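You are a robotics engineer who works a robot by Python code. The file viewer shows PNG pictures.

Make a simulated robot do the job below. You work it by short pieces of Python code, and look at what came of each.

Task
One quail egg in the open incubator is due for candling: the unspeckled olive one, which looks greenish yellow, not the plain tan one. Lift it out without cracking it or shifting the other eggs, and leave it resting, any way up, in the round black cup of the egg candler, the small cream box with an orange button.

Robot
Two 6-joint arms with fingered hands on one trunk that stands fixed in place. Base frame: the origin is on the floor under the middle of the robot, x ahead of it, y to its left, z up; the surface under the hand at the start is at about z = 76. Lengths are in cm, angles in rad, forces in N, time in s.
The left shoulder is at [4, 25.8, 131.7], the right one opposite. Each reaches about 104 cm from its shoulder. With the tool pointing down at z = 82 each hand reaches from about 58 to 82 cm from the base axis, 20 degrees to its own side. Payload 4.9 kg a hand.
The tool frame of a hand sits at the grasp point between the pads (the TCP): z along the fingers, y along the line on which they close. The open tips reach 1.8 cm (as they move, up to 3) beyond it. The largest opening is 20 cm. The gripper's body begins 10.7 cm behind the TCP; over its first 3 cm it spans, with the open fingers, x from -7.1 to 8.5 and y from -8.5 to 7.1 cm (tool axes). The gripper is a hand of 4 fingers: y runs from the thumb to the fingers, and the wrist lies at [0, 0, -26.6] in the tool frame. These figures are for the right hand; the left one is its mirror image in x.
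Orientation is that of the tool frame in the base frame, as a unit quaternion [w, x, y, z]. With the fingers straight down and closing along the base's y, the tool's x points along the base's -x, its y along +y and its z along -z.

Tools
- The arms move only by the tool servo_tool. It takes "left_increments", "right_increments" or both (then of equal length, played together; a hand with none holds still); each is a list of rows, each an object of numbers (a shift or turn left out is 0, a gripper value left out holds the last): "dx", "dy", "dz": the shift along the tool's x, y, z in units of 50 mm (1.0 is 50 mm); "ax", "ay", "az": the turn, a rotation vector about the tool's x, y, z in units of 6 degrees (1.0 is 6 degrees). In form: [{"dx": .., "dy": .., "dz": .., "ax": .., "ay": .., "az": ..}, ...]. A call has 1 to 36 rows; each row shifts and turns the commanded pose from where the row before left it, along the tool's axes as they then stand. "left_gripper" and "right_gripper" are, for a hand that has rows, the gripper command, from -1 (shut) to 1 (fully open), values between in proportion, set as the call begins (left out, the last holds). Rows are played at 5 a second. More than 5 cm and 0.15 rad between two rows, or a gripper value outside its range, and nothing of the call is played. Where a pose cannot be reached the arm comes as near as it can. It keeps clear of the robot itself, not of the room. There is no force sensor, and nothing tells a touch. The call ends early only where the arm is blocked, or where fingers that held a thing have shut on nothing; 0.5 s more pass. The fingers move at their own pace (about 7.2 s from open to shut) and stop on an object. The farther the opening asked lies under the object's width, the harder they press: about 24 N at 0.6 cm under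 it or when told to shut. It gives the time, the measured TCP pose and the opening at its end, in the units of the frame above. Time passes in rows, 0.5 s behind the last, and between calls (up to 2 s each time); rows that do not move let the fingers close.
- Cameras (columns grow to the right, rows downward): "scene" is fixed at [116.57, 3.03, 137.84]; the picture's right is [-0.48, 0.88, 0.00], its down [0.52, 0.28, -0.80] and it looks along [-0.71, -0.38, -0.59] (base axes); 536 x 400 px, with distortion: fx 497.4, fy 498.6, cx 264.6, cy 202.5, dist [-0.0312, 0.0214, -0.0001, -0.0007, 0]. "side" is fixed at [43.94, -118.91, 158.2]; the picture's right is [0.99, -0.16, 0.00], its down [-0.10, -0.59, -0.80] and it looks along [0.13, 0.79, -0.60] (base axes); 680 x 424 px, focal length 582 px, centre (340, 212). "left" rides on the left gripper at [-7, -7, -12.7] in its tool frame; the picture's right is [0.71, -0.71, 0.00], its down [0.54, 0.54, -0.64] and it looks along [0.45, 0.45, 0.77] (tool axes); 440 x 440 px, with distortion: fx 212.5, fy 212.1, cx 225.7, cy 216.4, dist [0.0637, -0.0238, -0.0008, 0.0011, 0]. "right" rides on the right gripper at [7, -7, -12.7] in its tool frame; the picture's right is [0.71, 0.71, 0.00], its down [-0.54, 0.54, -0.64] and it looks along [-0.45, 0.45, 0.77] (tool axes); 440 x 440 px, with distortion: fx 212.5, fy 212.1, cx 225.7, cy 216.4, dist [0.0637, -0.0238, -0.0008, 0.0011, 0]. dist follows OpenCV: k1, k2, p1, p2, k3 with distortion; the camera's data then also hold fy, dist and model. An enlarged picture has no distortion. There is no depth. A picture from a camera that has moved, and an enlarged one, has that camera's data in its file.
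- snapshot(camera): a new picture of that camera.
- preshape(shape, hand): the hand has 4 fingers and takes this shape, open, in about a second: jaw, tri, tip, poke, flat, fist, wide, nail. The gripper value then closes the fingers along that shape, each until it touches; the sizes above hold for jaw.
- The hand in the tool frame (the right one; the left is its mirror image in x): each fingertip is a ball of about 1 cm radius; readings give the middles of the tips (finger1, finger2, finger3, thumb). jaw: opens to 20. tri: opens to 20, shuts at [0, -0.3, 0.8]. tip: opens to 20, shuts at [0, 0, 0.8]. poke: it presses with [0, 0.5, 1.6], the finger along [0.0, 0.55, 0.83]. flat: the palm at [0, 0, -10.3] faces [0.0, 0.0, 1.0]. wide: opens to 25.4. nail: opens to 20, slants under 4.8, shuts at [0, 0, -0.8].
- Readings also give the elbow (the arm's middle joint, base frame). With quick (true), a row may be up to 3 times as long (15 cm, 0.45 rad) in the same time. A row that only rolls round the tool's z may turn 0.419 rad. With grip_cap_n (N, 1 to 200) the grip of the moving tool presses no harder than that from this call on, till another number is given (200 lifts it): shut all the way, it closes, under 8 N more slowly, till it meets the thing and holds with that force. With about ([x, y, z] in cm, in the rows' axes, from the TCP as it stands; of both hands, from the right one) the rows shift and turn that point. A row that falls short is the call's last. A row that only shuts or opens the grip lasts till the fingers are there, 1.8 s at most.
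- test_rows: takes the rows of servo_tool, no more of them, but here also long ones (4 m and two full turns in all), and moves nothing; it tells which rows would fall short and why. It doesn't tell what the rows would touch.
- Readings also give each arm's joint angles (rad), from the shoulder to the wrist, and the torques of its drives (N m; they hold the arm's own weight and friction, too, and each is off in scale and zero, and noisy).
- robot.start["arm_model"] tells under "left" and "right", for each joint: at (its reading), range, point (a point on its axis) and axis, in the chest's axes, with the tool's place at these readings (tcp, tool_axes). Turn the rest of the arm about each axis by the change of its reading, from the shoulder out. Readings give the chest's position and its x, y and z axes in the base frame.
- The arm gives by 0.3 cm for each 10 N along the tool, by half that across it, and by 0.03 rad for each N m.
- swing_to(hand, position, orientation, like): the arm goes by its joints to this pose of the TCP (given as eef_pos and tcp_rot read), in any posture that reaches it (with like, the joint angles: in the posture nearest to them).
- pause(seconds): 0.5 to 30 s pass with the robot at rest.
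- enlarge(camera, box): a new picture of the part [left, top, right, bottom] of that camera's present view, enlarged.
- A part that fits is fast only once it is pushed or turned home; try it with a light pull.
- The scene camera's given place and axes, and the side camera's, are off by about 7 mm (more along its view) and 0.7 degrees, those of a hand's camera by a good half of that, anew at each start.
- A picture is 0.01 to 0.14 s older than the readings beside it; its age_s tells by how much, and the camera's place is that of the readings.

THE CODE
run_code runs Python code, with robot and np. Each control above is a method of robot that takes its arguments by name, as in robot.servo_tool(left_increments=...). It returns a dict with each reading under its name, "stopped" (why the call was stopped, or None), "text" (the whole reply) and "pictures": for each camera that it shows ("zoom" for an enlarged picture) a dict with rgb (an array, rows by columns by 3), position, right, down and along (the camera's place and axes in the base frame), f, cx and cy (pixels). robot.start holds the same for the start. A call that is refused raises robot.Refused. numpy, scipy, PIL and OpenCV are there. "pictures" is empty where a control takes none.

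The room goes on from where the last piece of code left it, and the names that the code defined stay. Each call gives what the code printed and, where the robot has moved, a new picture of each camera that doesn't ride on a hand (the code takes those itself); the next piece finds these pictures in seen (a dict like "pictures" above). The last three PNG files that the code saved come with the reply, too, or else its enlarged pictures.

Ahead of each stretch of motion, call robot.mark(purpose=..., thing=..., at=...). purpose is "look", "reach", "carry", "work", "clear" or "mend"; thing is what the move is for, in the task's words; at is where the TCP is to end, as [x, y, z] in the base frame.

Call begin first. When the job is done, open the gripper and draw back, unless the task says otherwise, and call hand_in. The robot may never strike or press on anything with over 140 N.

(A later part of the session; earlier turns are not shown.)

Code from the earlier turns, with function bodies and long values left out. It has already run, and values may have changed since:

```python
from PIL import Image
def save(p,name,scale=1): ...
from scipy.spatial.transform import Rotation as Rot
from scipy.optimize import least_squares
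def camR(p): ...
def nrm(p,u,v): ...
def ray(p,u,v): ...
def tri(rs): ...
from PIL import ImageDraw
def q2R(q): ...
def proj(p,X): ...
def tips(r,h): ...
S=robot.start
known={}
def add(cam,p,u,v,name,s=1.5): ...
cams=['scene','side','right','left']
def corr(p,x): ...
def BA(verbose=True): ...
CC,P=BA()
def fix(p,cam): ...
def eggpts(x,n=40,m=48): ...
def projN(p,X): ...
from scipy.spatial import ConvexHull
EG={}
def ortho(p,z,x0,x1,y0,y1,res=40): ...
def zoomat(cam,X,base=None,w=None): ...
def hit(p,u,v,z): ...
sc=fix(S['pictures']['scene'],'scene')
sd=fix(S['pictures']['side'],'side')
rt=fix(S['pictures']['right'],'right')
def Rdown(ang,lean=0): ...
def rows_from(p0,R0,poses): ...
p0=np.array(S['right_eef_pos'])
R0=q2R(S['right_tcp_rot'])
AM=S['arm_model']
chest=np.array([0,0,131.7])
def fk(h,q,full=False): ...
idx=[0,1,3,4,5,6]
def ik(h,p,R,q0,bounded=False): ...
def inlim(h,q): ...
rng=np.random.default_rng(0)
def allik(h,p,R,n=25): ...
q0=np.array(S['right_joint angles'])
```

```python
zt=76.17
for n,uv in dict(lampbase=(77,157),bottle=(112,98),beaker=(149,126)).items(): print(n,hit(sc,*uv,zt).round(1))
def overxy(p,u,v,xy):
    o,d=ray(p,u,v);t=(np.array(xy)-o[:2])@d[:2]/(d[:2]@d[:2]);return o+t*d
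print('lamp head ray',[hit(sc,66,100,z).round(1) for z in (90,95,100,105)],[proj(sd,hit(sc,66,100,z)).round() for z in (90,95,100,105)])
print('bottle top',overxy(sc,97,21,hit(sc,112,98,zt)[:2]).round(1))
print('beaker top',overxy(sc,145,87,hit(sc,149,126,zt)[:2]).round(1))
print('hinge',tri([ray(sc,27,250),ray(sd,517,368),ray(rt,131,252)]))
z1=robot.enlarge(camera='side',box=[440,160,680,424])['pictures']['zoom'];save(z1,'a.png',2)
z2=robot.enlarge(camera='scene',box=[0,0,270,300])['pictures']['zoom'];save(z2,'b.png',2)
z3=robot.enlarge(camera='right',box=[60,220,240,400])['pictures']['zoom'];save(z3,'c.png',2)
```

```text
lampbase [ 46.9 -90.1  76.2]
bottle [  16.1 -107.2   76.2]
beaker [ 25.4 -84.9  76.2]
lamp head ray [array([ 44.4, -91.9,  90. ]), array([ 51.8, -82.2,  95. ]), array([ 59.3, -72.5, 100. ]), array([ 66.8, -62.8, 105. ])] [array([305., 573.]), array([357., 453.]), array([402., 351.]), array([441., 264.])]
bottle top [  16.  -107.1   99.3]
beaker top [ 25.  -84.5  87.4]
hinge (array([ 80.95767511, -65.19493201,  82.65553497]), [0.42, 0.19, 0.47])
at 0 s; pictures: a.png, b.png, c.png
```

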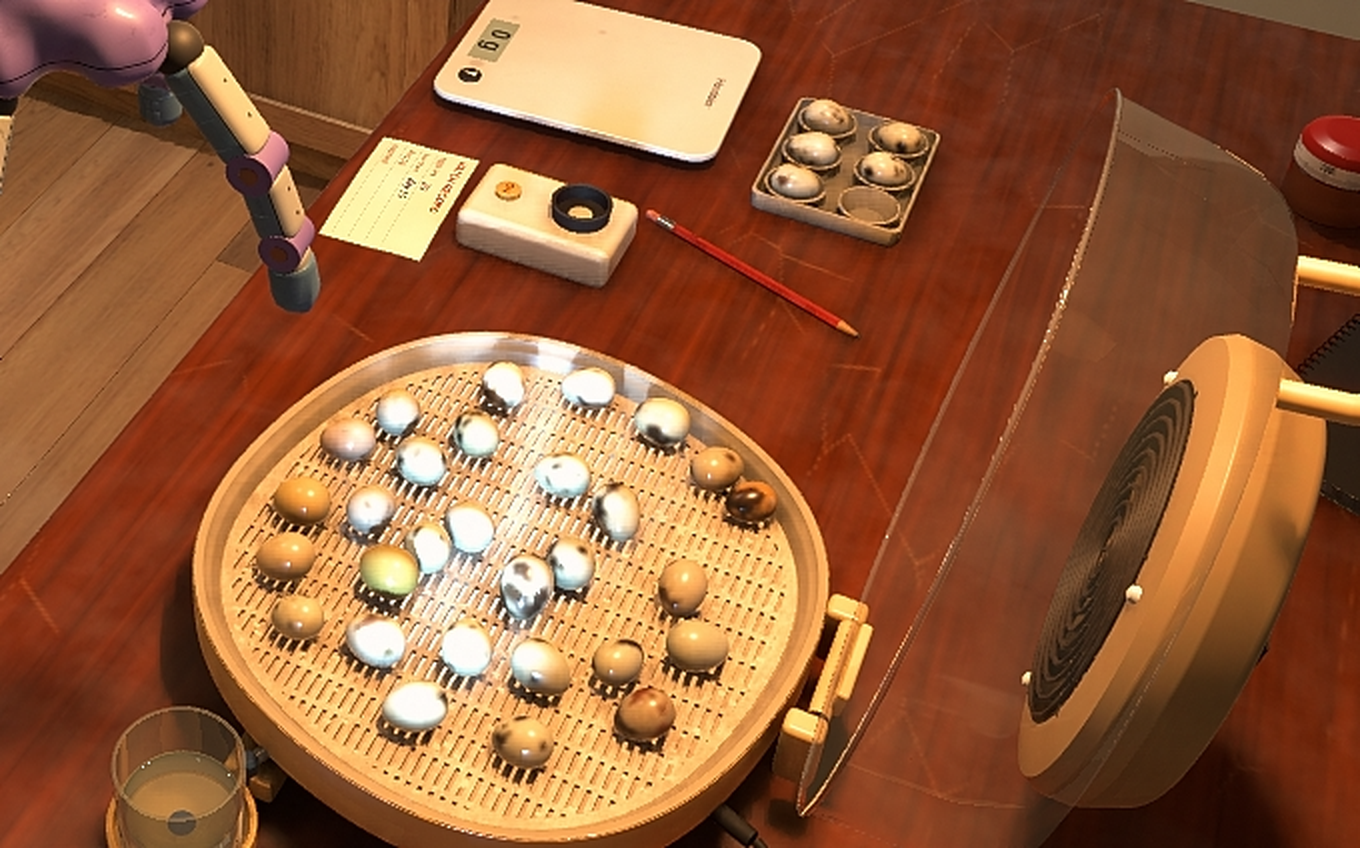

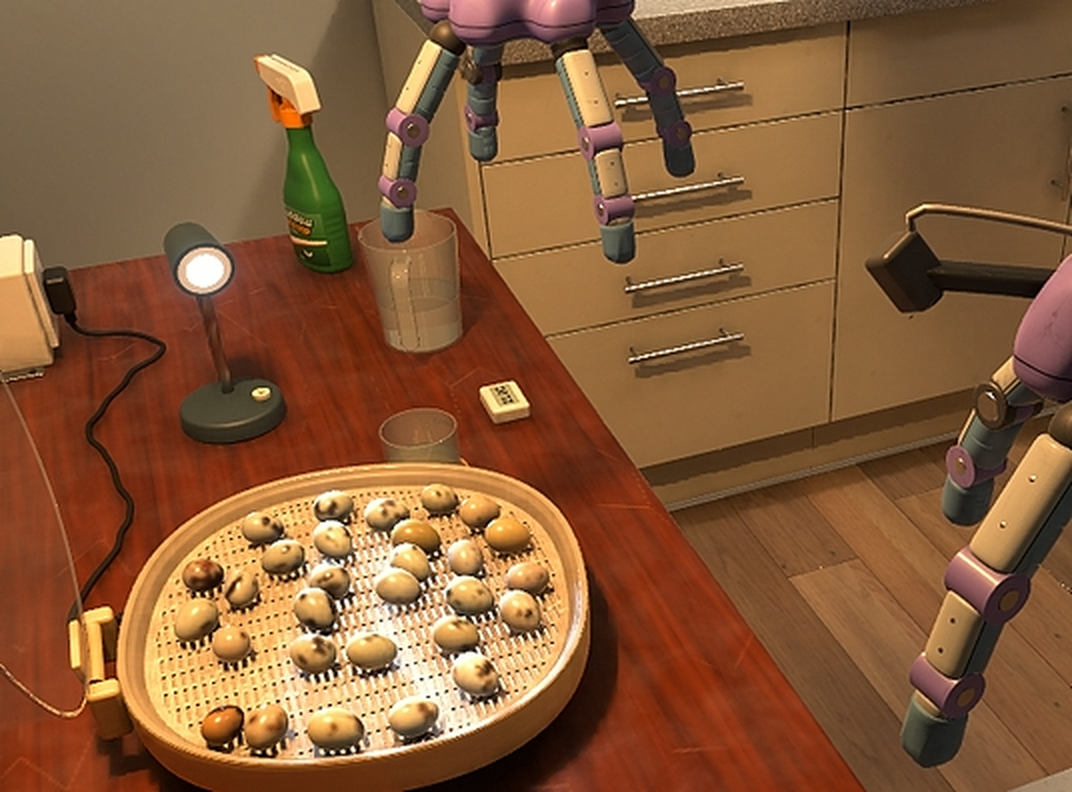

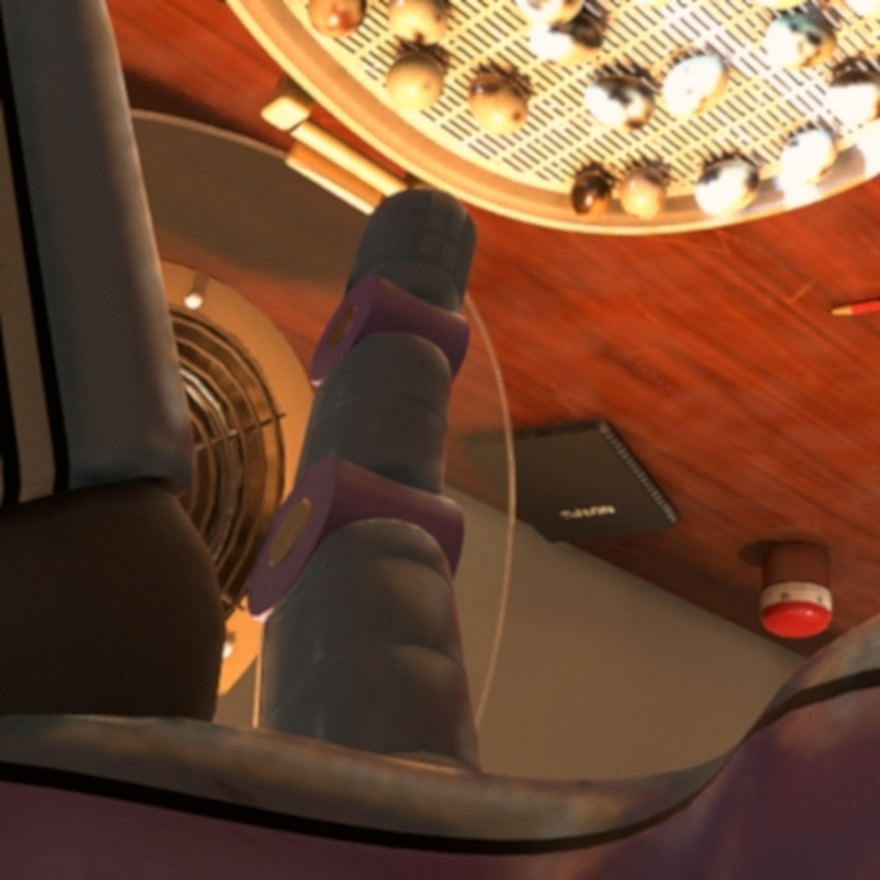

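```python
from scipy.special import comb
def bez(C,t):
    n=len(C)-1;return np.array([comb(n,i)*t**i*(1-t)**(n-i) for i in range(n+1)]).T@C
pre=np.array([60.55,-55.11,89.0])
q1,e=ik('right',pre,Rdown(131),[0.54,0.61,0,1.3,1.45,-2.4,-1.54])
ts=np.linspace(0,1,21)
def mk(x):
    C=np.zeros((5,7));C[0]=q0;C[4]=q1;C[1:4][:,idx]=x.reshape(3,6);return C
def f(x):
    Q=bez(mk(x),ts);F=[fk('right',q) for q in Q];Pp=np.array([a for a,b in F]);RR=Rot.from_matrix([b for a,b in F])
    w=(RR[:-1].inv()*RR[1:]).as_rotvec()
    low=np.array([a[2]-15*np.sqrt(max(0,1-b[2,2]**2)) for a,b in F])
    return np.r_[np.diff(Pp,axis=0).ravel()/12,w.ravel()*1.5,np.diff(Q,axis=0).ravel(),np.maximum(0,89-low)*.1]
x0=np.array([(q0+(q1-q0)*t)[idx] for t in (.25,.5,.75)]).ravel()
s=least_squares(f,x0,max_nfev=25);Cb=mk(s.x)
Q=bez(Cb,np.linspace(0,1,19));tot=0;Rp=R0
for q in Q:
    p,R,pts=fk('right',q,True);a=Rot.from_matrix(Rp.T@R).magnitude();tot+=a;Rp=R
    print(q.round(2),p.round(1),R[:,2].round(2),'elb',pts[3].round(0),'wr',pts[5].round(0),round(a,2))
print(tot)
```

```text
[ 0.    1.56  0.    1.94 -2.2   1.92  1.83] [ 45.5 -51.8 105. ] [-0. -0. -1.] elb [  7. -63. 131.] wr [ 46. -52. 132.] 0.0
[-0.09  1.63  0.    1.84 -1.93  1.62  1.72] [ 48.7 -52.5 103.3] [ 0.09  0.12 -0.99] elb [  7. -63. 133.] wr [ 46. -56. 130.] 0.2
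[-0.18  1.69  0.    1.76 -1.67  1.36  1.6 ] [ 51.8 -52.8 102.3] [ 0.18  0.22 -0.96] elb [  8. -63. 136.] wr [ 47. -59. 128.] 0.18
[-0.28  1.75  0.    1.71 -1.43  1.13  1.45] [ 54.6 -52.6 101.8] [ 0.28  0.29 -0.92] elb [  9. -62. 137.] wr [ 47. -60. 126.] 0.16
[-0.36  1.8   0.    1.68 -1.18  0.92  1.28] [ 57.4 -52.  101.5] [ 0.38  0.34 -0.86] elb [ 10. -62. 139.] wr [ 47. -61. 124.] 0.16
[-0.43  1.84  0.    1.67 -0.95  0.73  1.09] [ 59.8 -51.1 101.4] [ 0.47  0.38 -0.8 ] elb [ 11. -62. 139.] wr [ 47. -61. 123.] 0.16
[-0.49  1.86  0.    1.68 -0.71  0.56  0.89] [ 62.  -50.  101.3] [ 0.57  0.39 -0.73] elb [ 12. -62. 140.] wr [ 47. -60. 121.] 0.15
[-0.52  1.86  0.    1.71 -0.47  0.38  0.66] [ 63.8 -49.3 101.4] [ 0.66  0.38 -0.65] elb [ 12. -62. 139.] wr [ 46. -59. 119.] 0.14
[-0.54  1.84  0.    1.76 -0.23  0.2   0.43] [ 65.  -49.1 101.5] [ 0.74  0.33 -0.59] elb [ 12. -62. 138.] wr [ 45. -58. 117.] 0.14
[-0.53  1.79  0.    1.81  0.01  0.02  0.18] [ 65.7 -49.6 101.6] [ 0.81  0.25 -0.54] elb [ 11. -62. 137.] wr [ 44. -56. 116.] 0.13
[-0.5   1.73  0.    1.86  0.25 -0.17 -0.07] [ 65.7 -50.8 101.5] [ 0.84  0.14 -0.52] elb [ 10. -63. 135.] wr [ 43. -54. 115.] 0.13
[-0.44  1.64  0.    1.91  0.48 -0.38 -0.32] [ 65.  -52.1 101.1] [ 0.84  0.03 -0.54] elb [  8. -63. 133.] wr [ 43. -53. 115.] 0.12
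[-0.36  1.53  0.    1.95  0.7  -0.61 -0.56] [ 63.8 -53.2 100.4] [ 0.81 -0.07 -0.59] elb [  6. -63. 129.] wr [ 42. -51. 116.] 0.12
[-0.26  1.4   0.    1.96  0.9  -0.85 -0.8 ] [ 62.6 -53.8  99.4] [ 0.74 -0.12 -0.66] elb [  6. -63. 125.] wr [ 43. -51. 117.] 0.13
[-0.13  1.26  0.    1.94  1.09 -1.11 -1.02] [ 61.6 -54.   98.5] [ 0.66 -0.13 -0.74] elb [  6. -61. 120.] wr [ 44. -50. 118.] 0.14
[ 0.01  1.1   0.    1.88  1.24 -1.39 -1.21] [ 61.2 -54.   97.4] [ 0.56 -0.11 -0.82] elb [  7. -59. 115.] wr [ 46. -51. 119.] 0.16
[ 0.17  0.93  0.    1.75  1.35 -1.7  -1.37] [ 61.3 -54.3  95.8] [ 0.43 -0.07 -0.9 ] elb [ 11. -56. 110.] wr [ 50. -53. 120.] 0.19
[ 0.35  0.77  0.    1.56  1.42 -2.02 -1.49] [ 61.4 -54.9  93. ] [ 0.26 -0.02 -0.97] elb [ 16. -52. 108.] wr [ 55. -54. 119.] 0.23
[ 0.53  0.6   0.    1.28  1.42 -2.37 -1.57] [ 60.6 -55.1  89. ] [-0. -0. -1.] elb [ 22. -47. 107.] wr [ 61. -55. 116.] 0.29
2.9286920114751807
at 0 s; pictures: none, as the robot has not moved
```

```python
def f(x):
    Q=bez(mk(x),ts);F=[fk('right',q) for q in Q];Pp=np.array([a for a,b in F]);RR=Rot.from_matrix([b for a,b in F])
    w=(RR[:-1].inv()*RR[1:]).as_rotvec()
    low=np.array([a[2]-15*np.sqrt(max(0,1-b[2,2]**2)) for a,b in F])
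    return np.r_[np.diff(Pp,axis=0).ravel()/12,w.ravel()*1.5,np.diff(Q,axis=0).ravel(),np.maximum(0,np.minimum(93,89+30*(1-ts))-low)*.2,
        np.maximum(0,Q[:,1]-(q0[1]-np.minimum(.25,1.0*ts)))*10]
s=least_squares(f,x0,max_nfev=25);Cb=mk(s.x)
tt=np.linspace(0,1,400);QQ=bez(Cb,tt);F=[fk('right',q) for q in QQ];RR=Rot.from_matrix([b for a,b in F])
ds=np.maximum((RR[:-1].inv()*RR[1:]).magnitude(),np.abs(np.diff(QQ,axis=0)).max(1)*.6);cs=np.r_[0,np.cumsum(ds)];print(cs[-1])
def prof(n,ramp=3):
    v=np.minimum(1,np.minimum(np.arange(1,n+1),np.arange(n,0,-1))/(ramp+.0));return np.cumsum(v)/v.sum()
Q=bez(Cb,np.interp(prof(30)*cs[-1],cs,tt));flip=[fk('right',q) for q in Q];flip=[(p,Rot.from_matrix(R).as_matrix()) for p,R in flip];flip[-1]=(pre,Rdown(131));Rp=R0
for q in Q:
    p,R,pts=fk('right',q,True);a=Rot.from_matrix(Rp.T@R).magnitude();Rp=R
    print(q.round(2),p.round(1),R[:,2].round(2),'elb',pts[3].round(0),'wr',pts[5].round(0),round(a,2))
rest=[([60.55,-55.11,83.3],Rdown(131)),([60.55,-55.11,90],Rdown(131)),([80.6,-24.07,88],Rdown(100,10)),([80.6,-24.07,81.7],Rdown(100,10))]
print(robot.test_rows(right_increments=rows_from(p0,R0,flip+rest))['text'])
```

```text
3.781671686103977
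[ 0.02  1.54  0.    1.92 -2.18  1.9   1.81] [ 46.5 -51.8 105.1] [ 0.03  0.03 -1.  ] elb [  7. -63. 131.] wr [ 46. -53. 132.] 0.04
[ 0.04  1.51  0.    1.87 -2.12  1.83  1.76] [ 48.4 -51.9 105.1] [ 0.08  0.1  -0.99] elb [  7. -63. 130.] wr [ 46. -55. 132.] 0.09
[ 0.06  1.47  0.    1.8  -2.04  1.74  1.69] [ 51.1 -51.9 105.2] [ 0.16  0.19 -0.97] elb [  7. -63. 128.] wr [ 47. -57. 131.] 0.14
[ 0.07  1.43  0.    1.74 -1.95  1.63  1.61] [ 53.7 -51.8 105.1] [ 0.24  0.28 -0.93] elb [  8. -63. 127.] wr [ 47. -59. 130.] 0.14
[ 0.07  1.4   0.    1.69 -1.85  1.53  1.52] [ 56.  -51.7 105.1] [ 0.32  0.35 -0.88] elb [  8. -63. 126.] wr [ 47. -61. 128.] 0.13
[ 0.06  1.37  0.    1.65 -1.74  1.41  1.43] [ 58.1 -51.4 105. ] [ 0.4   0.42 -0.82] elb [  8. -62. 124.] wr [ 48. -63. 127.] 0.13
[ 0.04  1.35  0.    1.62 -1.62  1.29  1.33] [ 60.1 -51.1 104.9] [ 0.47  0.47 -0.75] elb [  8. -62. 124.] wr [ 47. -64. 125.] 0.13
[ 0.01  1.33  0.    1.6  -1.5   1.16  1.22] [ 61.8 -50.8 105. ] [ 0.55  0.5  -0.67] elb [  7. -62. 123.] wr [ 47. -64. 123.] 0.13
[-0.02  1.32  0.    1.59 -1.36  1.02  1.1 ] [ 63.3 -50.5 105.3] [ 0.62  0.53 -0.58] elb [  7. -62. 122.] wr [ 47. -64. 121.] 0.13
[-0.06  1.31  0.    1.59 -1.21  0.88  0.97] [ 64.7 -50.1 105.7] [ 0.69  0.53 -0.5 ] elb [  7. -62. 122.] wr [ 46. -64. 119.] 0.13
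[-0.1   1.31  0.    1.61 -1.05  0.73  0.83] [ 65.9 -49.9 106.4] [ 0.75  0.52 -0.41] elb [  6. -62. 122.] wr [ 46. -64. 117.] 0.13
[-0.15  1.31  0.    1.64 -0.87  0.57  0.67] [ 67.  -49.7 107.2] [ 0.82  0.48 -0.32] elb [  6. -62. 122.] wr [ 45. -62. 116.] 0.13
[-0.18  1.31  0.    1.68 -0.67  0.4   0.5 ] [ 68.  -49.8 108.2] [ 0.88  0.42 -0.24] elb [  5. -62. 122.] wr [ 45. -61. 115.] 0.13
[-0.21  1.31  0.    1.73 -0.45  0.21  0.31] [ 68.8 -50.2 109. ] [ 0.93  0.33 -0.19] elb [  5. -62. 122.] wr [ 44. -59. 114.] 0.13
[-0.23  1.31  0.    1.78 -0.23  0.02  0.11] [ 69.3 -50.8 109.3] [ 0.96  0.23 -0.17] elb [  5. -62. 122.] wr [ 44. -57. 114.] 0.13
[-0.23  1.3   0.    1.84 -0.   -0.16 -0.09] [ 69.5 -51.5 109.2] [ 0.97  0.12 -0.19] elb [  5. -62. 121.] wr [ 44. -55. 114.] 0.12
[-0.21  1.28  0.    1.89  0.22 -0.36 -0.28] [ 69.2 -52.1 108.5] [ 0.97  0.02 -0.25] elb [  5. -62. 121.] wr [ 43. -53. 115.] 0.13
[-0.18  1.26  0.    1.93  0.44 -0.55 -0.47] [ 68.7 -52.6 107.5] [ 0.94 -0.05 -0.33] elb [  5. -61. 120.] wr [ 44. -51. 116.] 0.13
[-0.13  1.23  0.    1.95  0.63 -0.73 -0.65] [ 67.9 -52.8 106.4] [ 0.9  -0.1  -0.42] elb [  6. -61. 119.] wr [ 44. -50. 118.] 0.13
[-0.07  1.19  0.    1.95  0.8  -0.91 -0.81] [ 67.1 -52.9 105.4] [ 0.85 -0.13 -0.52] elb [  6. -60. 118.] wr [ 45. -49. 119.] 0.13
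[-0.01  1.14  0.    1.94  0.95 -1.09 -0.95] [ 66.3 -53.  104.5] [ 0.78 -0.14 -0.61] elb [  7. -60. 116.] wr [ 45. -49. 121.] 0.13
[ 0.07  1.09  0.    1.91  1.09 -1.27 -1.08] [ 65.6 -53.3 103.6] [ 0.71 -0.13 -0.69] elb [  8. -59. 115.] wr [ 47. -50. 122.] 0.13
[ 0.14  1.02  0.    1.86  1.2  -1.44 -1.2 ] [ 65.  -53.7 102.5] [ 0.64 -0.11 -0.76] elb [ 10. -58. 113.] wr [ 48. -51. 123.] 0.13
[ 0.22  0.95  0.    1.79  1.29 -1.62 -1.3 ] [ 64.5 -54.3 101.2] [ 0.55 -0.09 -0.83] elb [ 12. -56. 111.] wr [ 50. -52. 123.] 0.14
[ 0.3   0.88  0.    1.7   1.36 -1.79 -1.39] [ 64.1 -54.9  99.4] [ 0.46 -0.07 -0.89] elb [ 14. -55. 110.] wr [ 52. -53. 123.] 0.14
[ 0.37  0.81  0.    1.6   1.4  -1.96 -1.46] [ 63.5 -55.4  97.1] [ 0.35 -0.05 -0.93] elb [ 16. -53. 109.] wr [ 54. -54. 122.] 0.14
[ 0.43  0.73  0.    1.5   1.42 -2.11 -1.51] [ 62.7 -55.6  94.5] [ 0.24 -0.03 -0.97] elb [ 19. -51. 108.] wr [ 56. -55. 120.] 0.14
[ 0.49  0.67  0.    1.39  1.43 -2.24 -1.54] [ 61.8 -55.5  91.8] [ 0.12 -0.01 -0.99] elb [ 21. -49. 107.] wr [ 59. -55. 118.] 0.14
[ 0.52  0.62  0.    1.32  1.42 -2.33 -1.56] [ 61.  -55.3  89.9] [ 0.04 -0.   -1.  ] elb [ 22. -48. 107.] wr [ 60. -55. 116.] 0.09
[ 0.53  0.6   0.    1.28  1.42 -2.37 -1.57] [ 60.6 -55.1  89. ] [-0. -0. -1.] elb [ 22. -47. 107.] wr [ 61. -55. 116.] 0.05
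every row is in reach
right fingertips at the last pose, as now bent (base frame): [[70.1, -25.9, 78.9], [78.8, -13.3, 80.8], [91.3, -22.2, 82.7], [82.6, -34.9, 80.8]]
at 0 s; pictures: scene, side
```

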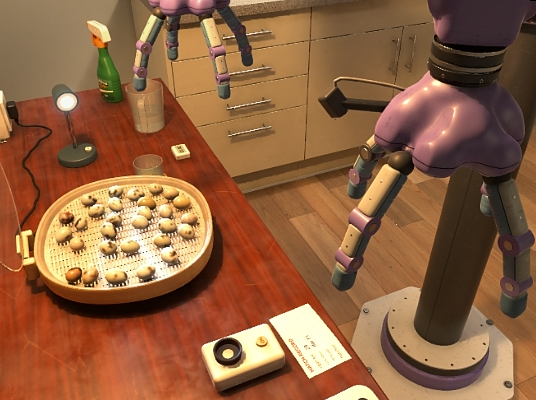

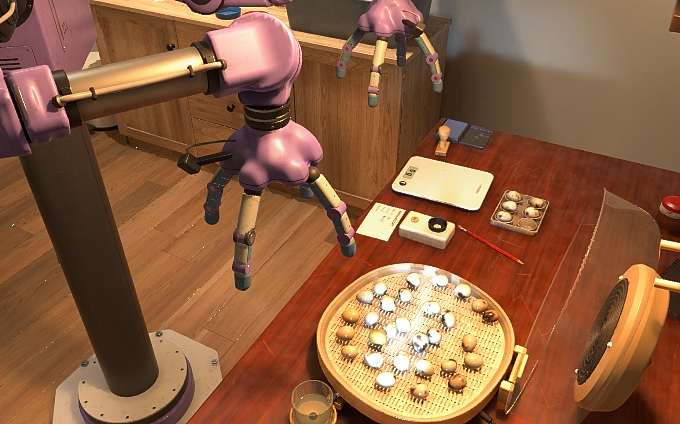

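```python
robot.mark(purpose='reach',thing='the unspeckled olive quail egg',at=[60.55,-55.11,83.4])
r=robot.preshape(shape='tip',hand='right');print(r['text'])
ft=np.array(r['right_fingertips'])
nl=np.array([.84,-.55,0]);hp=np.array([81,-65.2,0])
for p,R in flip[::2]+flip[-1:]:
    X=p+np.vstack([ft,[7,-7,-12.7]])@R.T
    print(((hp-X)@nl).min().round(1),X[:,2].round(1))
p0=np.array(r['right_eef_pos']);R0=q2R(r['right_tcp_rot'])
print(robot.test_rows(right_increments=rows_from(p0,R0,flip+rest))['text'])
```

```text
time: 0.9
left_eef_pos: [73.64, -2.22, 104.98]
left_tcp_rot: [0.0, 0.253, 0.968, 0.001]
left_finger_gap: 19.95
left_shape: jaw
left_fingertips: [[-11.0, 0.01, 0.88], [0.01, 11.03, 0.84], [10.99, -0.06, 0.85], [0.0, -10.95, 0.79]]
left_joint angles: [1.204, -0.407, 0.0, 0.654, 0.764, -2.407, 2.311]
left_joint torques: [34.64, -5.96, 0.47, 11.06, 0.13, 0.17, -0.12]
left_elbow: [37.04, 10.89, 122.54]
right_eef_pos: [45.56, -51.71, 105.04]
right_tcp_rot: [0.0, 0.253, 0.967, 0.0]
right_finger_gap: 19.97
right_shape: tip
right_fingertips: [[14.32, 0.01, -1.04], [0.02, 10.92, 0.76], [-14.33, 0.06, -1.12], [-0.01, -10.97, 0.82]]
right_joint angles: [0.005, 1.559, 0.0, 1.941, -2.203, 1.925, 1.831]
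right_joint torques: [13.67, 29.52, 1.03, -1.24, -0.31, -0.2, 0.34]
right_elbow: [7.28, -63.26, 131.23]
chest position: [0.07, 0.03, 131.62]
chest axes: [[1.0, 0.0, 0.0], [0.0, 1.0, 0.0], [0.0, 0.0, 1.0]]
22.0 [106.  104.8 106.3 103.8 117.4]
18.2 [105.2 107.1 107.2 101.7 115.3]
14.8 [103.2 109.1 108.9  99.6 111.8]
12.7 [100.3 110.3 111.2  98.3 107.9]
12.0 [ 97.5 111.  114.3  98.6 104.6]
12.5 [ 95.8 111.4 117.9 100.7 102.7]
10.7 [ 95.5 111.8 121.4 104.1 102.4]
9.6 [ 95.7 111.4 123.4 107.  103.3]
10.3 [ 94.9 108.8 122.7 107.9 104.6]
11.7 [ 94.  104.7 119.8 107.5 106.4]
12.4 [ 94.3 101.3 115.9 106.7 108.7]
11.8 [ 95.1  98.6 111.5 105.2 110.3]
10.7 [ 94.9  95.8 105.8 101.6 109.9]
10.4 [ 92.9  92.1  98.2  95.5 106.7]
11.7 [ 90.5  88.8  91.5  89.4 102.6]
12.1 [ 90.   88.2  90.1  88.2 101.7]
every row is in reach
right fingertips at the last pose, as now bent (base frame): [[66.5, -26.6, 80.2], [78.8, -13.3, 80.8], [94.3, -21.7, 85.2], [82.6, -34.9, 80.8]]
at 1 s; pictures: scene, side
```

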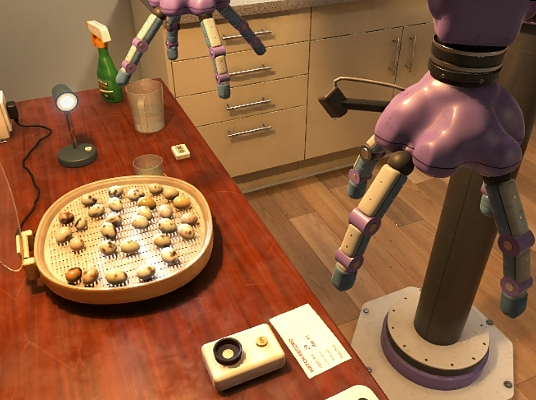

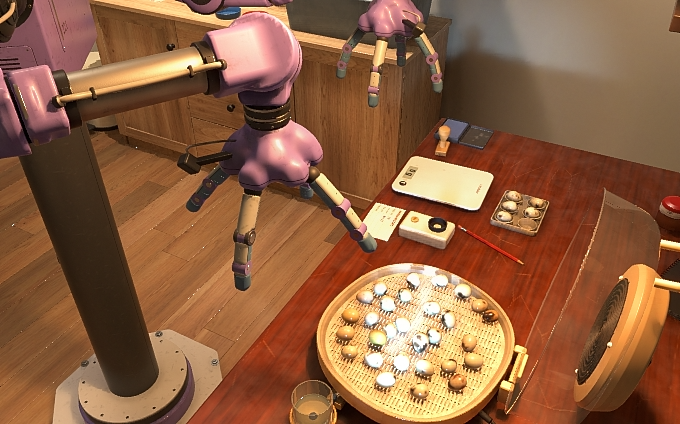

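```python
zs1=fix(robot.enlarge(camera='scene',box=[25,160,225,310])['pictures']['zoom'],'scene')
zs2=fix(robot.enlarge(camera='side',box=[310,255,530,424])['pictures']['zoom'],'side')
more={'E1':((282,228),(369,132)),'E2':((224,231),(411,161)),'E3':((367,211),(302,100)),'E4':((387,252),(323,63)),'E5':((324,294),(389,65)),'E6':((246,306),(447,91)),'E7':((176,304),(489,128)),'E8':((133,302),(516,154))}
for k,(a,b) in more.items():
    P[k],e=tri([ray(zs1,*a),ray(zs2,*b)]);print(k,P[k].round(2),e)
WC=[fix(zoomat(c,[48,-65,82]),c) for c in ('scene','side','right')]
C=Image.new('RGB',(1216,880));C.paste(Image.fromarray(WC[0]['rgb']),(0,0));C.paste(Image.fromarray(WC[1]['rgb']),(536,0));C.paste(Image.fromarray(WC[2]['rgb']),(0,440));C.save('a.png')
```

```text
E1 [ 71.59 -49.75  82.26] [0.05, 0.05]
E2 [ 73.66 -52.9   82.29] [0.04, 0.04]
E3 [ 67.64 -45.87  82.3 ] [0.02, 0.02]
E4 [ 70.19 -42.25  82.18] [0.02, 0.02]
E5 [ 75.06 -43.3   82.15] [0.06, 0.06]
E6 [ 78.33 -46.74  82.3 ] [0.01, 0.01]
E7 [ 80.14 -50.74  82.21] [0.07, 0.07]
E8 [ 81.2  -53.33  82.1 ] [0.08, 0.08]
at 1 s; pictures: a.png
```

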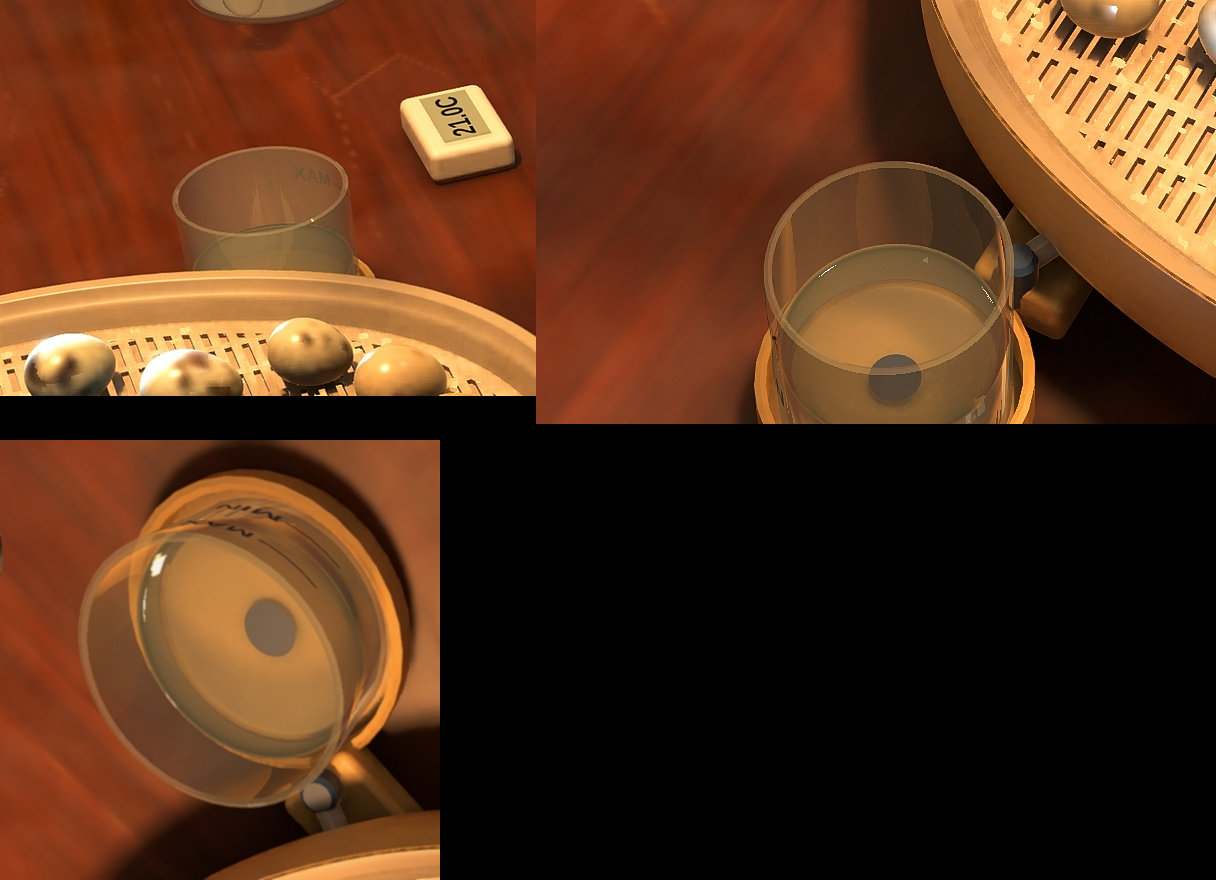

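```python
wc,e=tri([ray(WC[0],260,191),ray(WC[1],889-536,267),ray(WC[2],211,668-440)]);print(wc,e)
print([np.linalg.norm(hit(WC[1],u-536,v,wc[2])-wc).round(2) for u,v in ((764,270),(1014,270),(890,161),(890,374))])
# incubator rim height: outer top edge in side vs silhouette top edge in scene
for z in (82,82.5,83,83.5,84):
    a=np.array([hit(WC[0],u,v,z)[:2] for u,v in ((0,299),(100,280),(200,271),(300,271),(400,282),(480,308))])
    b=np.array([hit(WC[1],u-536,v,z)[:2] for u,v in ((938,20),(962,85),(1010,155),(1090,227),(1200,298))])
    print(z,a.round(1).tolist(),b.round(1).tolist())
for lean in (0,-1.5):
    R=Rdown(131,lean);p=np.array([60.55,-55.11,82.65])-R[:,2]*.8
    X=p+ft@R.T;print(X[[0,2]].round(2),np.linalg.norm(X[0,:2]-wc[:2]),{k:np.linalg.norm(X[2]-P[k]).round(1) for k in ('E1','E3','E4','E5')})
```

```text
[ 48.21264084 -65.13130761  82.54450836] [0.07, 0.1, 0.13]
[np.float64(3.11), np.float64(3.24), np.float64(3.34), np.float64(3.0)]
82 [[57.7, -69.2], [55.1, -66.9], [52.9, -64.1], [51.3, -61.0], [50.2, -57.4], [50.2, -53.8]] [[50.6, -57.0], [51.0, -59.3], [51.9, -61.7], [53.6, -64.3], [56.0, -66.9]]
82.5 [[58.2, -68.6], [55.6, -66.3], [53.5, -63.6], [51.8, -60.4], [50.7, -56.8], [50.8, -53.3]] [[50.6, -57.4], [50.9, -59.7], [51.8, -62.1], [53.5, -64.7], [55.9, -67.2]]
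83 [[58.7, -67.9], [56.2, -65.7], [54.1, -63.0], [52.4, -59.8], [51.3, -56.3], [51.4, -52.8]] [[50.5, -57.8], [50.9, -60.1], [51.8, -62.5], [53.5, -65.0], [55.8, -67.5]]
83.5 [[59.3, -67.3], [56.7, -65.1], [54.6, -62.4], [53.0, -59.3], [51.9, -55.8], [51.9, -52.3]] [[50.5, -58.2], [50.8, -60.5], [51.7, -62.9], [53.4, -65.4], [55.8, -67.9]]
84 [[59.8, -66.7], [57.3, -64.5], [55.2, -61.8], [53.6, -58.7], [52.5, -55.2], [52.5, -51.8]] [[50.4, -58.6], [50.8, -60.9], [51.7, -63.2], [53.3, -65.7], [55.7, -68.2]]
[[ 49.74 -64.5   84.49]
 [ 71.33 -45.66  84.57]] 1.6500566943058186 {'E1': np.float64(4.7), 'E3': np.float64(4.3), 'E4': np.float64(4.3), 'E5': np.float64(5.0)}
[[ 49.78 -64.46  84.86]
 [ 71.36 -45.63  84.19]] 1.7004984074240723 {'E1': np.float64(4.6), 'E3': np.float64(4.2), 'E4': np.float64(4.1), 'E5': np.float64(4.8)}
at 1 s; pictures: none, as the robot has not moved
```

```python
robot.mark(purpose='reach',thing='the unspeckled olive quail egg',at=[60.55,-55.11,83.4])
path=flip[:-3]+[(flip[-3][0]+[0,0,-.3],flip[-3][1]),(flip[-2][0]+[0,0,-.7],flip[-2][1]),(pre+[0.05,0,-1.2],Rdown(131)),(pre+[0,0,-1.8],Rdown(131))]
r=robot.servo_tool(right_increments=rows_from(p0,R0,path),right_gripper=-0.57)
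def show(r):
    print(r['stopped'],r['time']);[print(k,r[k]) for k in r if k.startswith('right')];print(q2R(r['right_tcp_rot']).T.round(3))
show(r);print(r['text'][:300]);print(r['pictures'].keys())
h1=robot.snapshot(camera='right')['pictures']['right'];save(h1,'a.png',2)
```

```text
None 7.5
right_eef_pos [60.53, -55.39, 87.05]
right_tcp_rot [-0.001, -0.35, 0.937, 0.002]
right_finger_gap 4.4
right_shape tip
right_fingertips [[14.57, 0.0, -1.25], [0.04, 3.13, 0.78], [-14.62, 0.04, -1.32], [0.05, -3.03, 0.82]]
right_joint angles [0.525, 0.593, 0.0, 1.248, 1.368, -2.3, -1.628]
right_joint torques [25.27, 20.03, 1.08, 12.98, -0.21, -0.01, 0.44]
right_elbow [22.17, -46.78, 106.23]
right joints allow a turn about the tool's z of [4.538, -1.222]
[[-0.755 -0.656  0.   ]
 [-0.656  0.755  0.004]
 [-0.003  0.003 -1.   ]]
time: 7.5
left_eef_pos: [73.63, -2.24, 104.98]
left_tcp_rot: [0.0, 0.253, 0.968, 0.001]
left_finger_gap: 19.95
left_shape: jaw
left_fingertips: [[-11.0, 0.01, 0.88], [0.01, 11.03, 0.84], [10.99, -0.06, 0.85], [0.0, -10.95, 0.79]]
left_joint angles: [1.204, -0.408, 0.0, 0.654, 0.764, -2.407, 2.311]
l
dict_keys([])
at 8 s; pictures: scene, side, a.png
```

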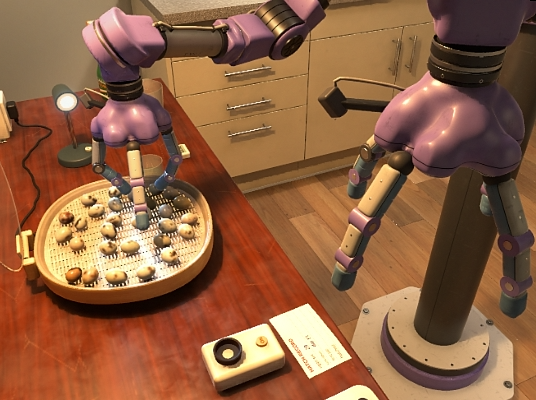

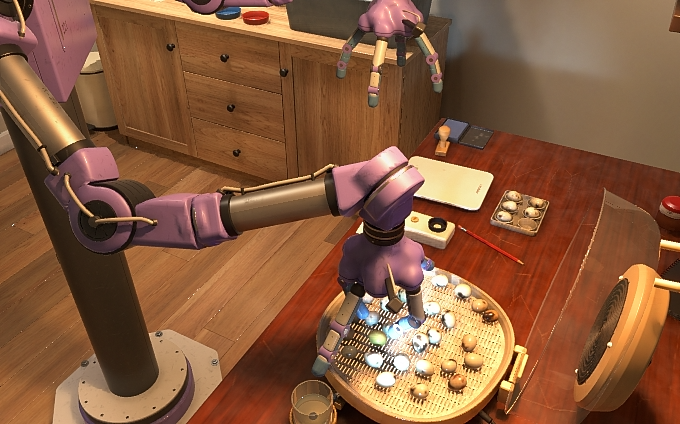

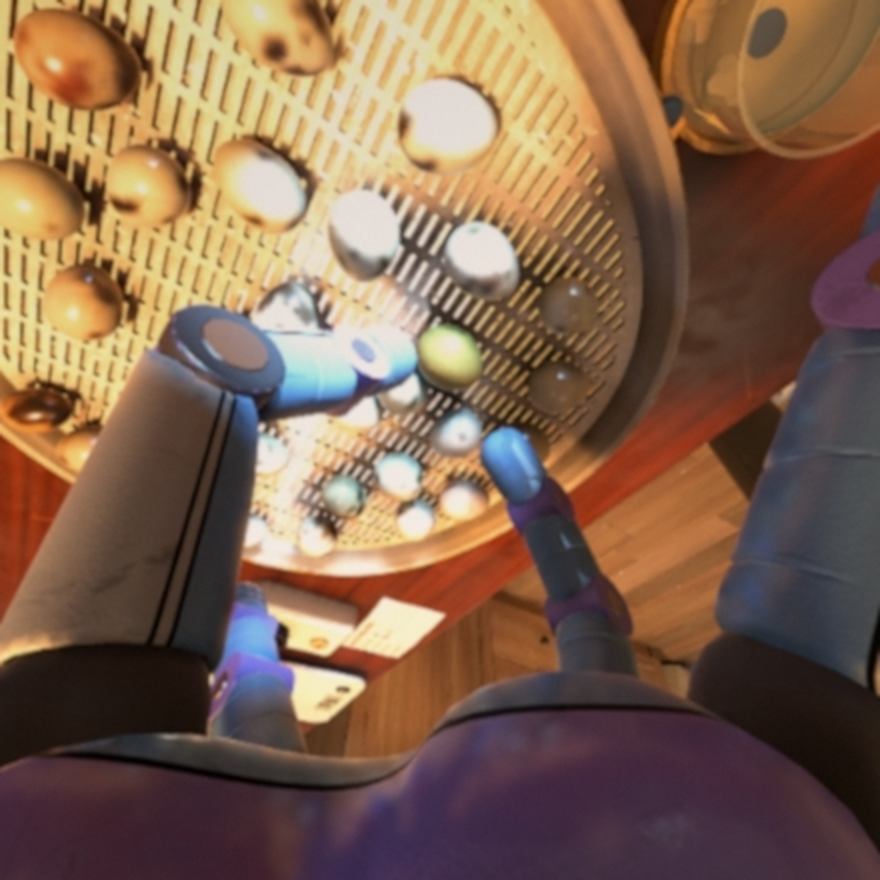

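```python
r1=r
T1=tips(r1,'right');print(T1.round(2))
mid=(T1[1]+T1[3])/2
def ball(d,z,X,rad=1,sc_=2,col=(0,255,0)):
    o=z['position'];n=(X-o)/np.linalg.norm(X-o);a=np.cross(n,[0.1,0,1]);a/=np.linalg.norm(a);b=np.cross(n,a)
    d.line([tuple(sc_*proj(z,X+rad*(a*np.cos(t)+b*np.sin(t)))) for t in np.linspace(0,6.3,60)],fill=col)
def outline(d,z,x,sc_=2,col=(255,0,0)):
    uv=projN(z,eggpts(x));h=ConvexHull(uv).vertices;d.line([tuple(sc_*uv[i]) for i in list(h)+[h[0]]],fill=col)
raw1={}
for cam,n in (('scene','a'),('side','b'),('right','c')):
    raw1[cam]=zoomat(cam,mid+[0,0,0 if cam!='right' else -3],base=h1 if cam=='right' else None,w=170 if cam=='right' else None)
    z=fix(raw1[cam],cam)
    im=Image.fromarray(z['rgb']);im=im.resize((im.width*2,im.height*2),Image.LANCZOS);d=ImageDraw.Draw(im)
    for X in T1: ball(d,z,X)
    for k in EG: outline(d,z,EG[k])
    im.save(n+'.png')
```

```text
[[ 49.53 -64.95  88.31]
 [ 58.45 -53.05  86.28]
 [ 71.55 -45.78  88.36]
 [ 62.48 -57.71  86.22]]
at 8 s; pictures: a.png, b.png, c.png
```

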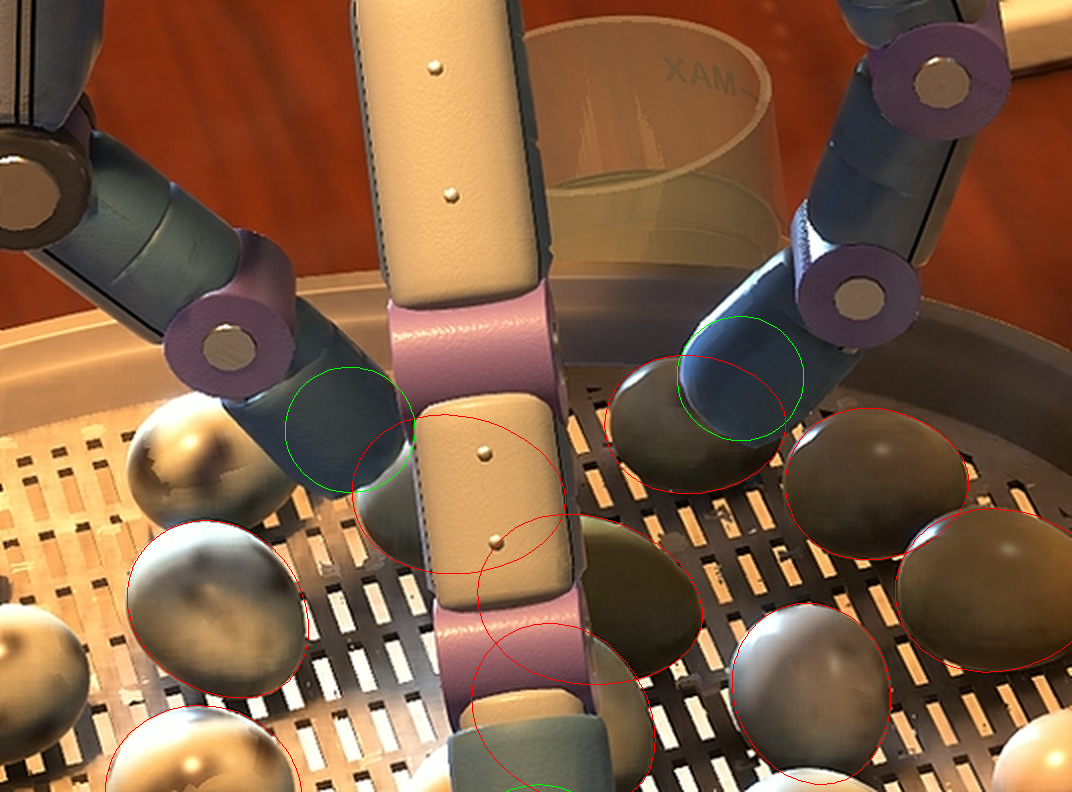

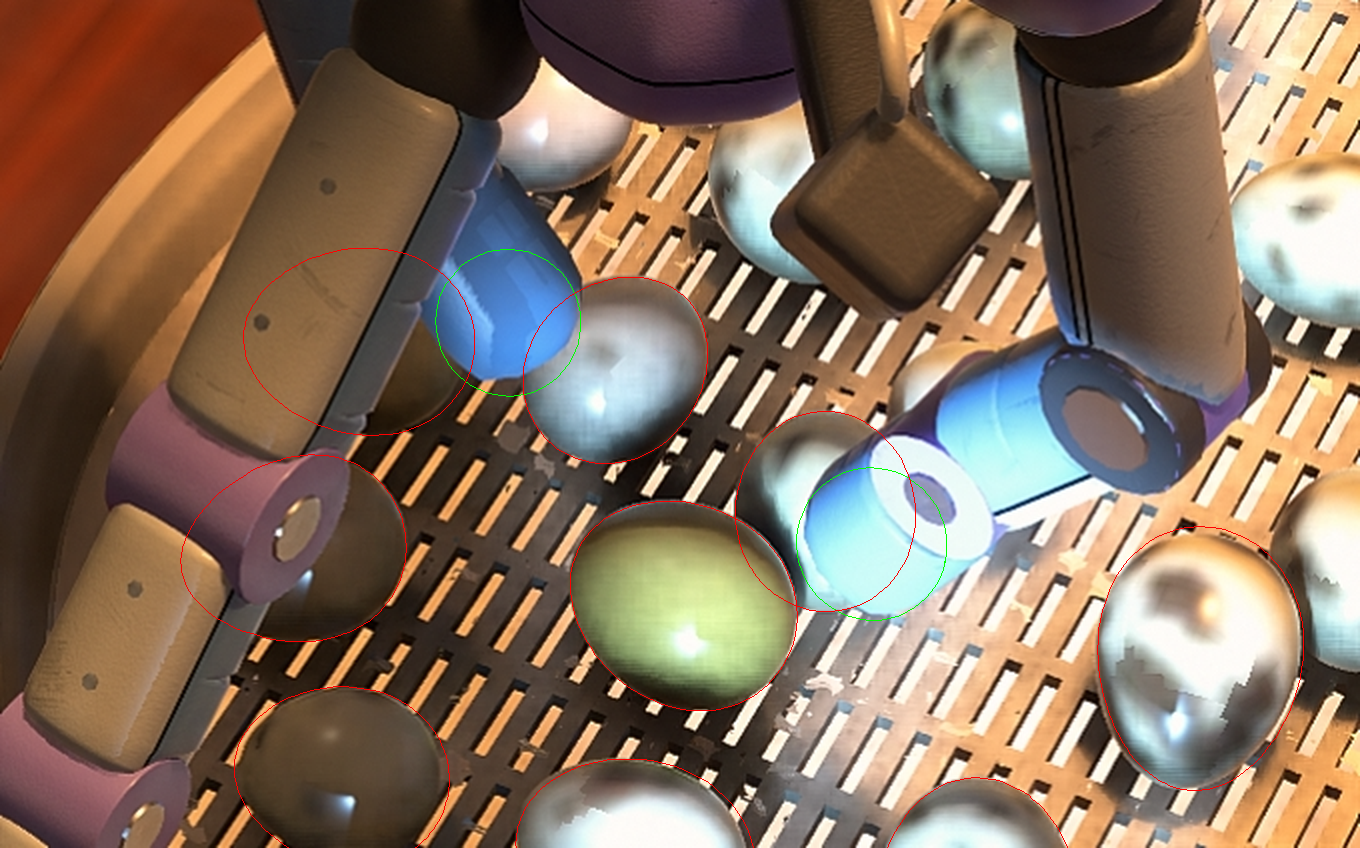

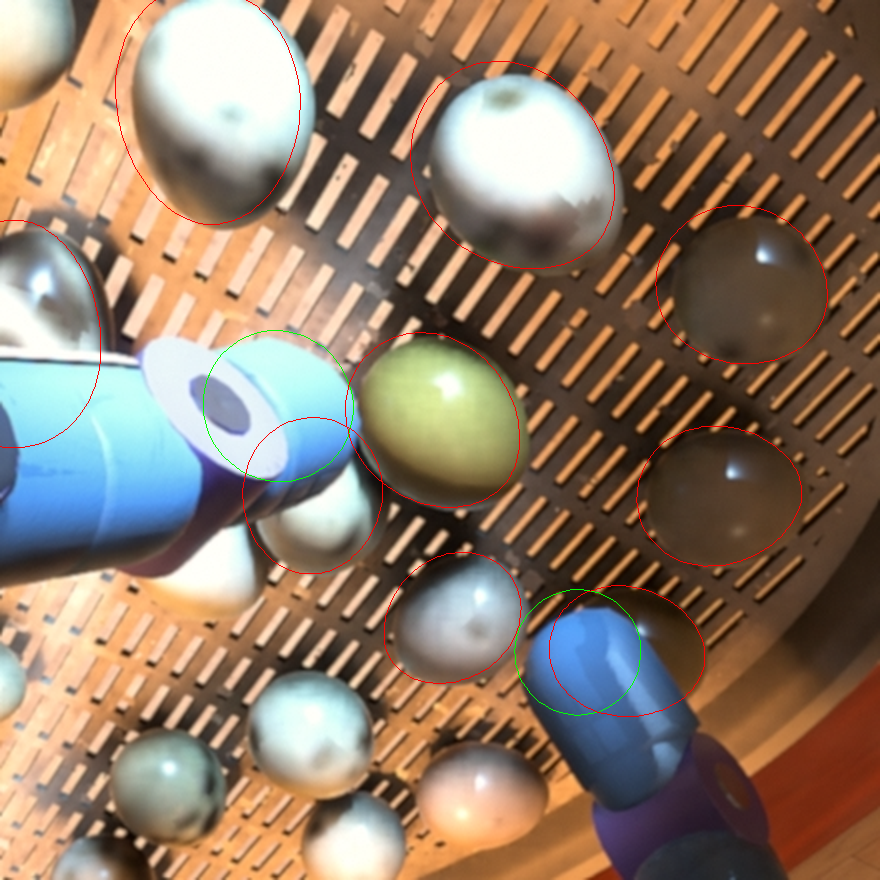

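```python
p1=np.array(r1['right_eef_pos']);R1=q2R(r1['right_tcp_rot'])
def toolplane(z,u,v,x,p=None,R=None):
    p=p1 if p is None else p;R=R1 if R is None else R
    o,d=ray(z,u,v);o=R.T@(o-p);d=R.T@d;return o+d*(x-o[0])/d[0]
zs=fix(raw1['scene'],'scene');zd_=fix(raw1['side'],'side')
for n,uv in dict(thumbK=(229,348),fingK=(860,298),thumbM=(18,195),fingM=(942,81)).items(): print(n,toolplane(zs,uv[0]/2,uv[1]/2,-1.1).round(2))
for n,uv in dict(thumbK=(931,498),thumbM=(1105,425)).items(): print(n,toolplane(zd_,uv[0]/2,uv[1]/2,1.1).round(2))
# refine with the hand camera's near view: shift between the drawn outline and the egg seen
zr=fix(raw1['right'],'right')
for k,(du,dv) in dict(O=(11,6),W1=(14,10),W2=(16,5),P=(8,4),B2=(8,7),B3=(9,8)).items():
    u,v=proj(zr,P[k]);add('right',raw1['right'],u+du/2,v+dv/2,k,2)
known['f1']=(T1[1],.1);known['t1']=(T1[3],.1)
add('scene',raw1['scene'],744/2,376/2,'f1',2.5);add('scene',raw1['scene'],346/2,430/2,'t1',2.5)
add('side',raw1['side'],505/2,310/2,'f1',2.5);add('side',raw1['side'],878/2,541/2,'t1',2.5)
add('right',raw1['right'],590/2,668/2,'f1',3);add('right',raw1['right'],283/2,412/2,'t1',4)
Pold=dict(P);CCold=CC
CC,Pn=BA(False)
for c in cams: print(c,CC[c][:3].round(2),np.degrees(CC[c][3:]).round(2))
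for k in ('O','P','W2','B2','cup','lens'): print(k,(Pn[k]-Pold[k]).round(2))
print(Pn['f1']-T1[1],Pn['t1']-T1[3])
for cam,n in (('scene','a'),('right','b')):
    im=Image.fromarray(raw1[cam]['rgb']).point(lambda a:255*(a/255)**0.6);im.resize((im.width*2,im.height*2),Image.LANCZOS).save(n+'.png')
```

```text
thumbK [-1.1  -4.42 -1.71]
fingK [-1.1   5.22 -1.18]
thumbM [-1.1  -6.94 -4.87]
fingM [-1.1   6.95 -4.93]
thumbK [ 1.1  -4.52 -2.07]
thumbM [ 1.1  -6.94 -5.15]
scene [-0.55 -0.25 -0.96] [ 0.73 -0.64  0.13]
side [0.14 0.3  0.25] [-0.18 -0.28  0.24]
right [ 0.06 -0.22  0.4 ] [ 0.23  0.19 -0.01]
left [ 0.18 -0.22 -0.39] [0.26 0.14 0.1 ]
O [-0.12 -0.   -0.03]
P [-0.12 -0.   -0.03]
W2 [-0.14 -0.01 -0.04]
B2 [-0.12  0.   -0.01]
cup [-0.11  0.02 -0.05]
lens [-0.11  0.02 -0.05]
[-0.09772816  0.0921319   0.06864026] [-0.01830954 -0.01409599  0.00020946]
at 8 s; pictures: a.png, b.png
```

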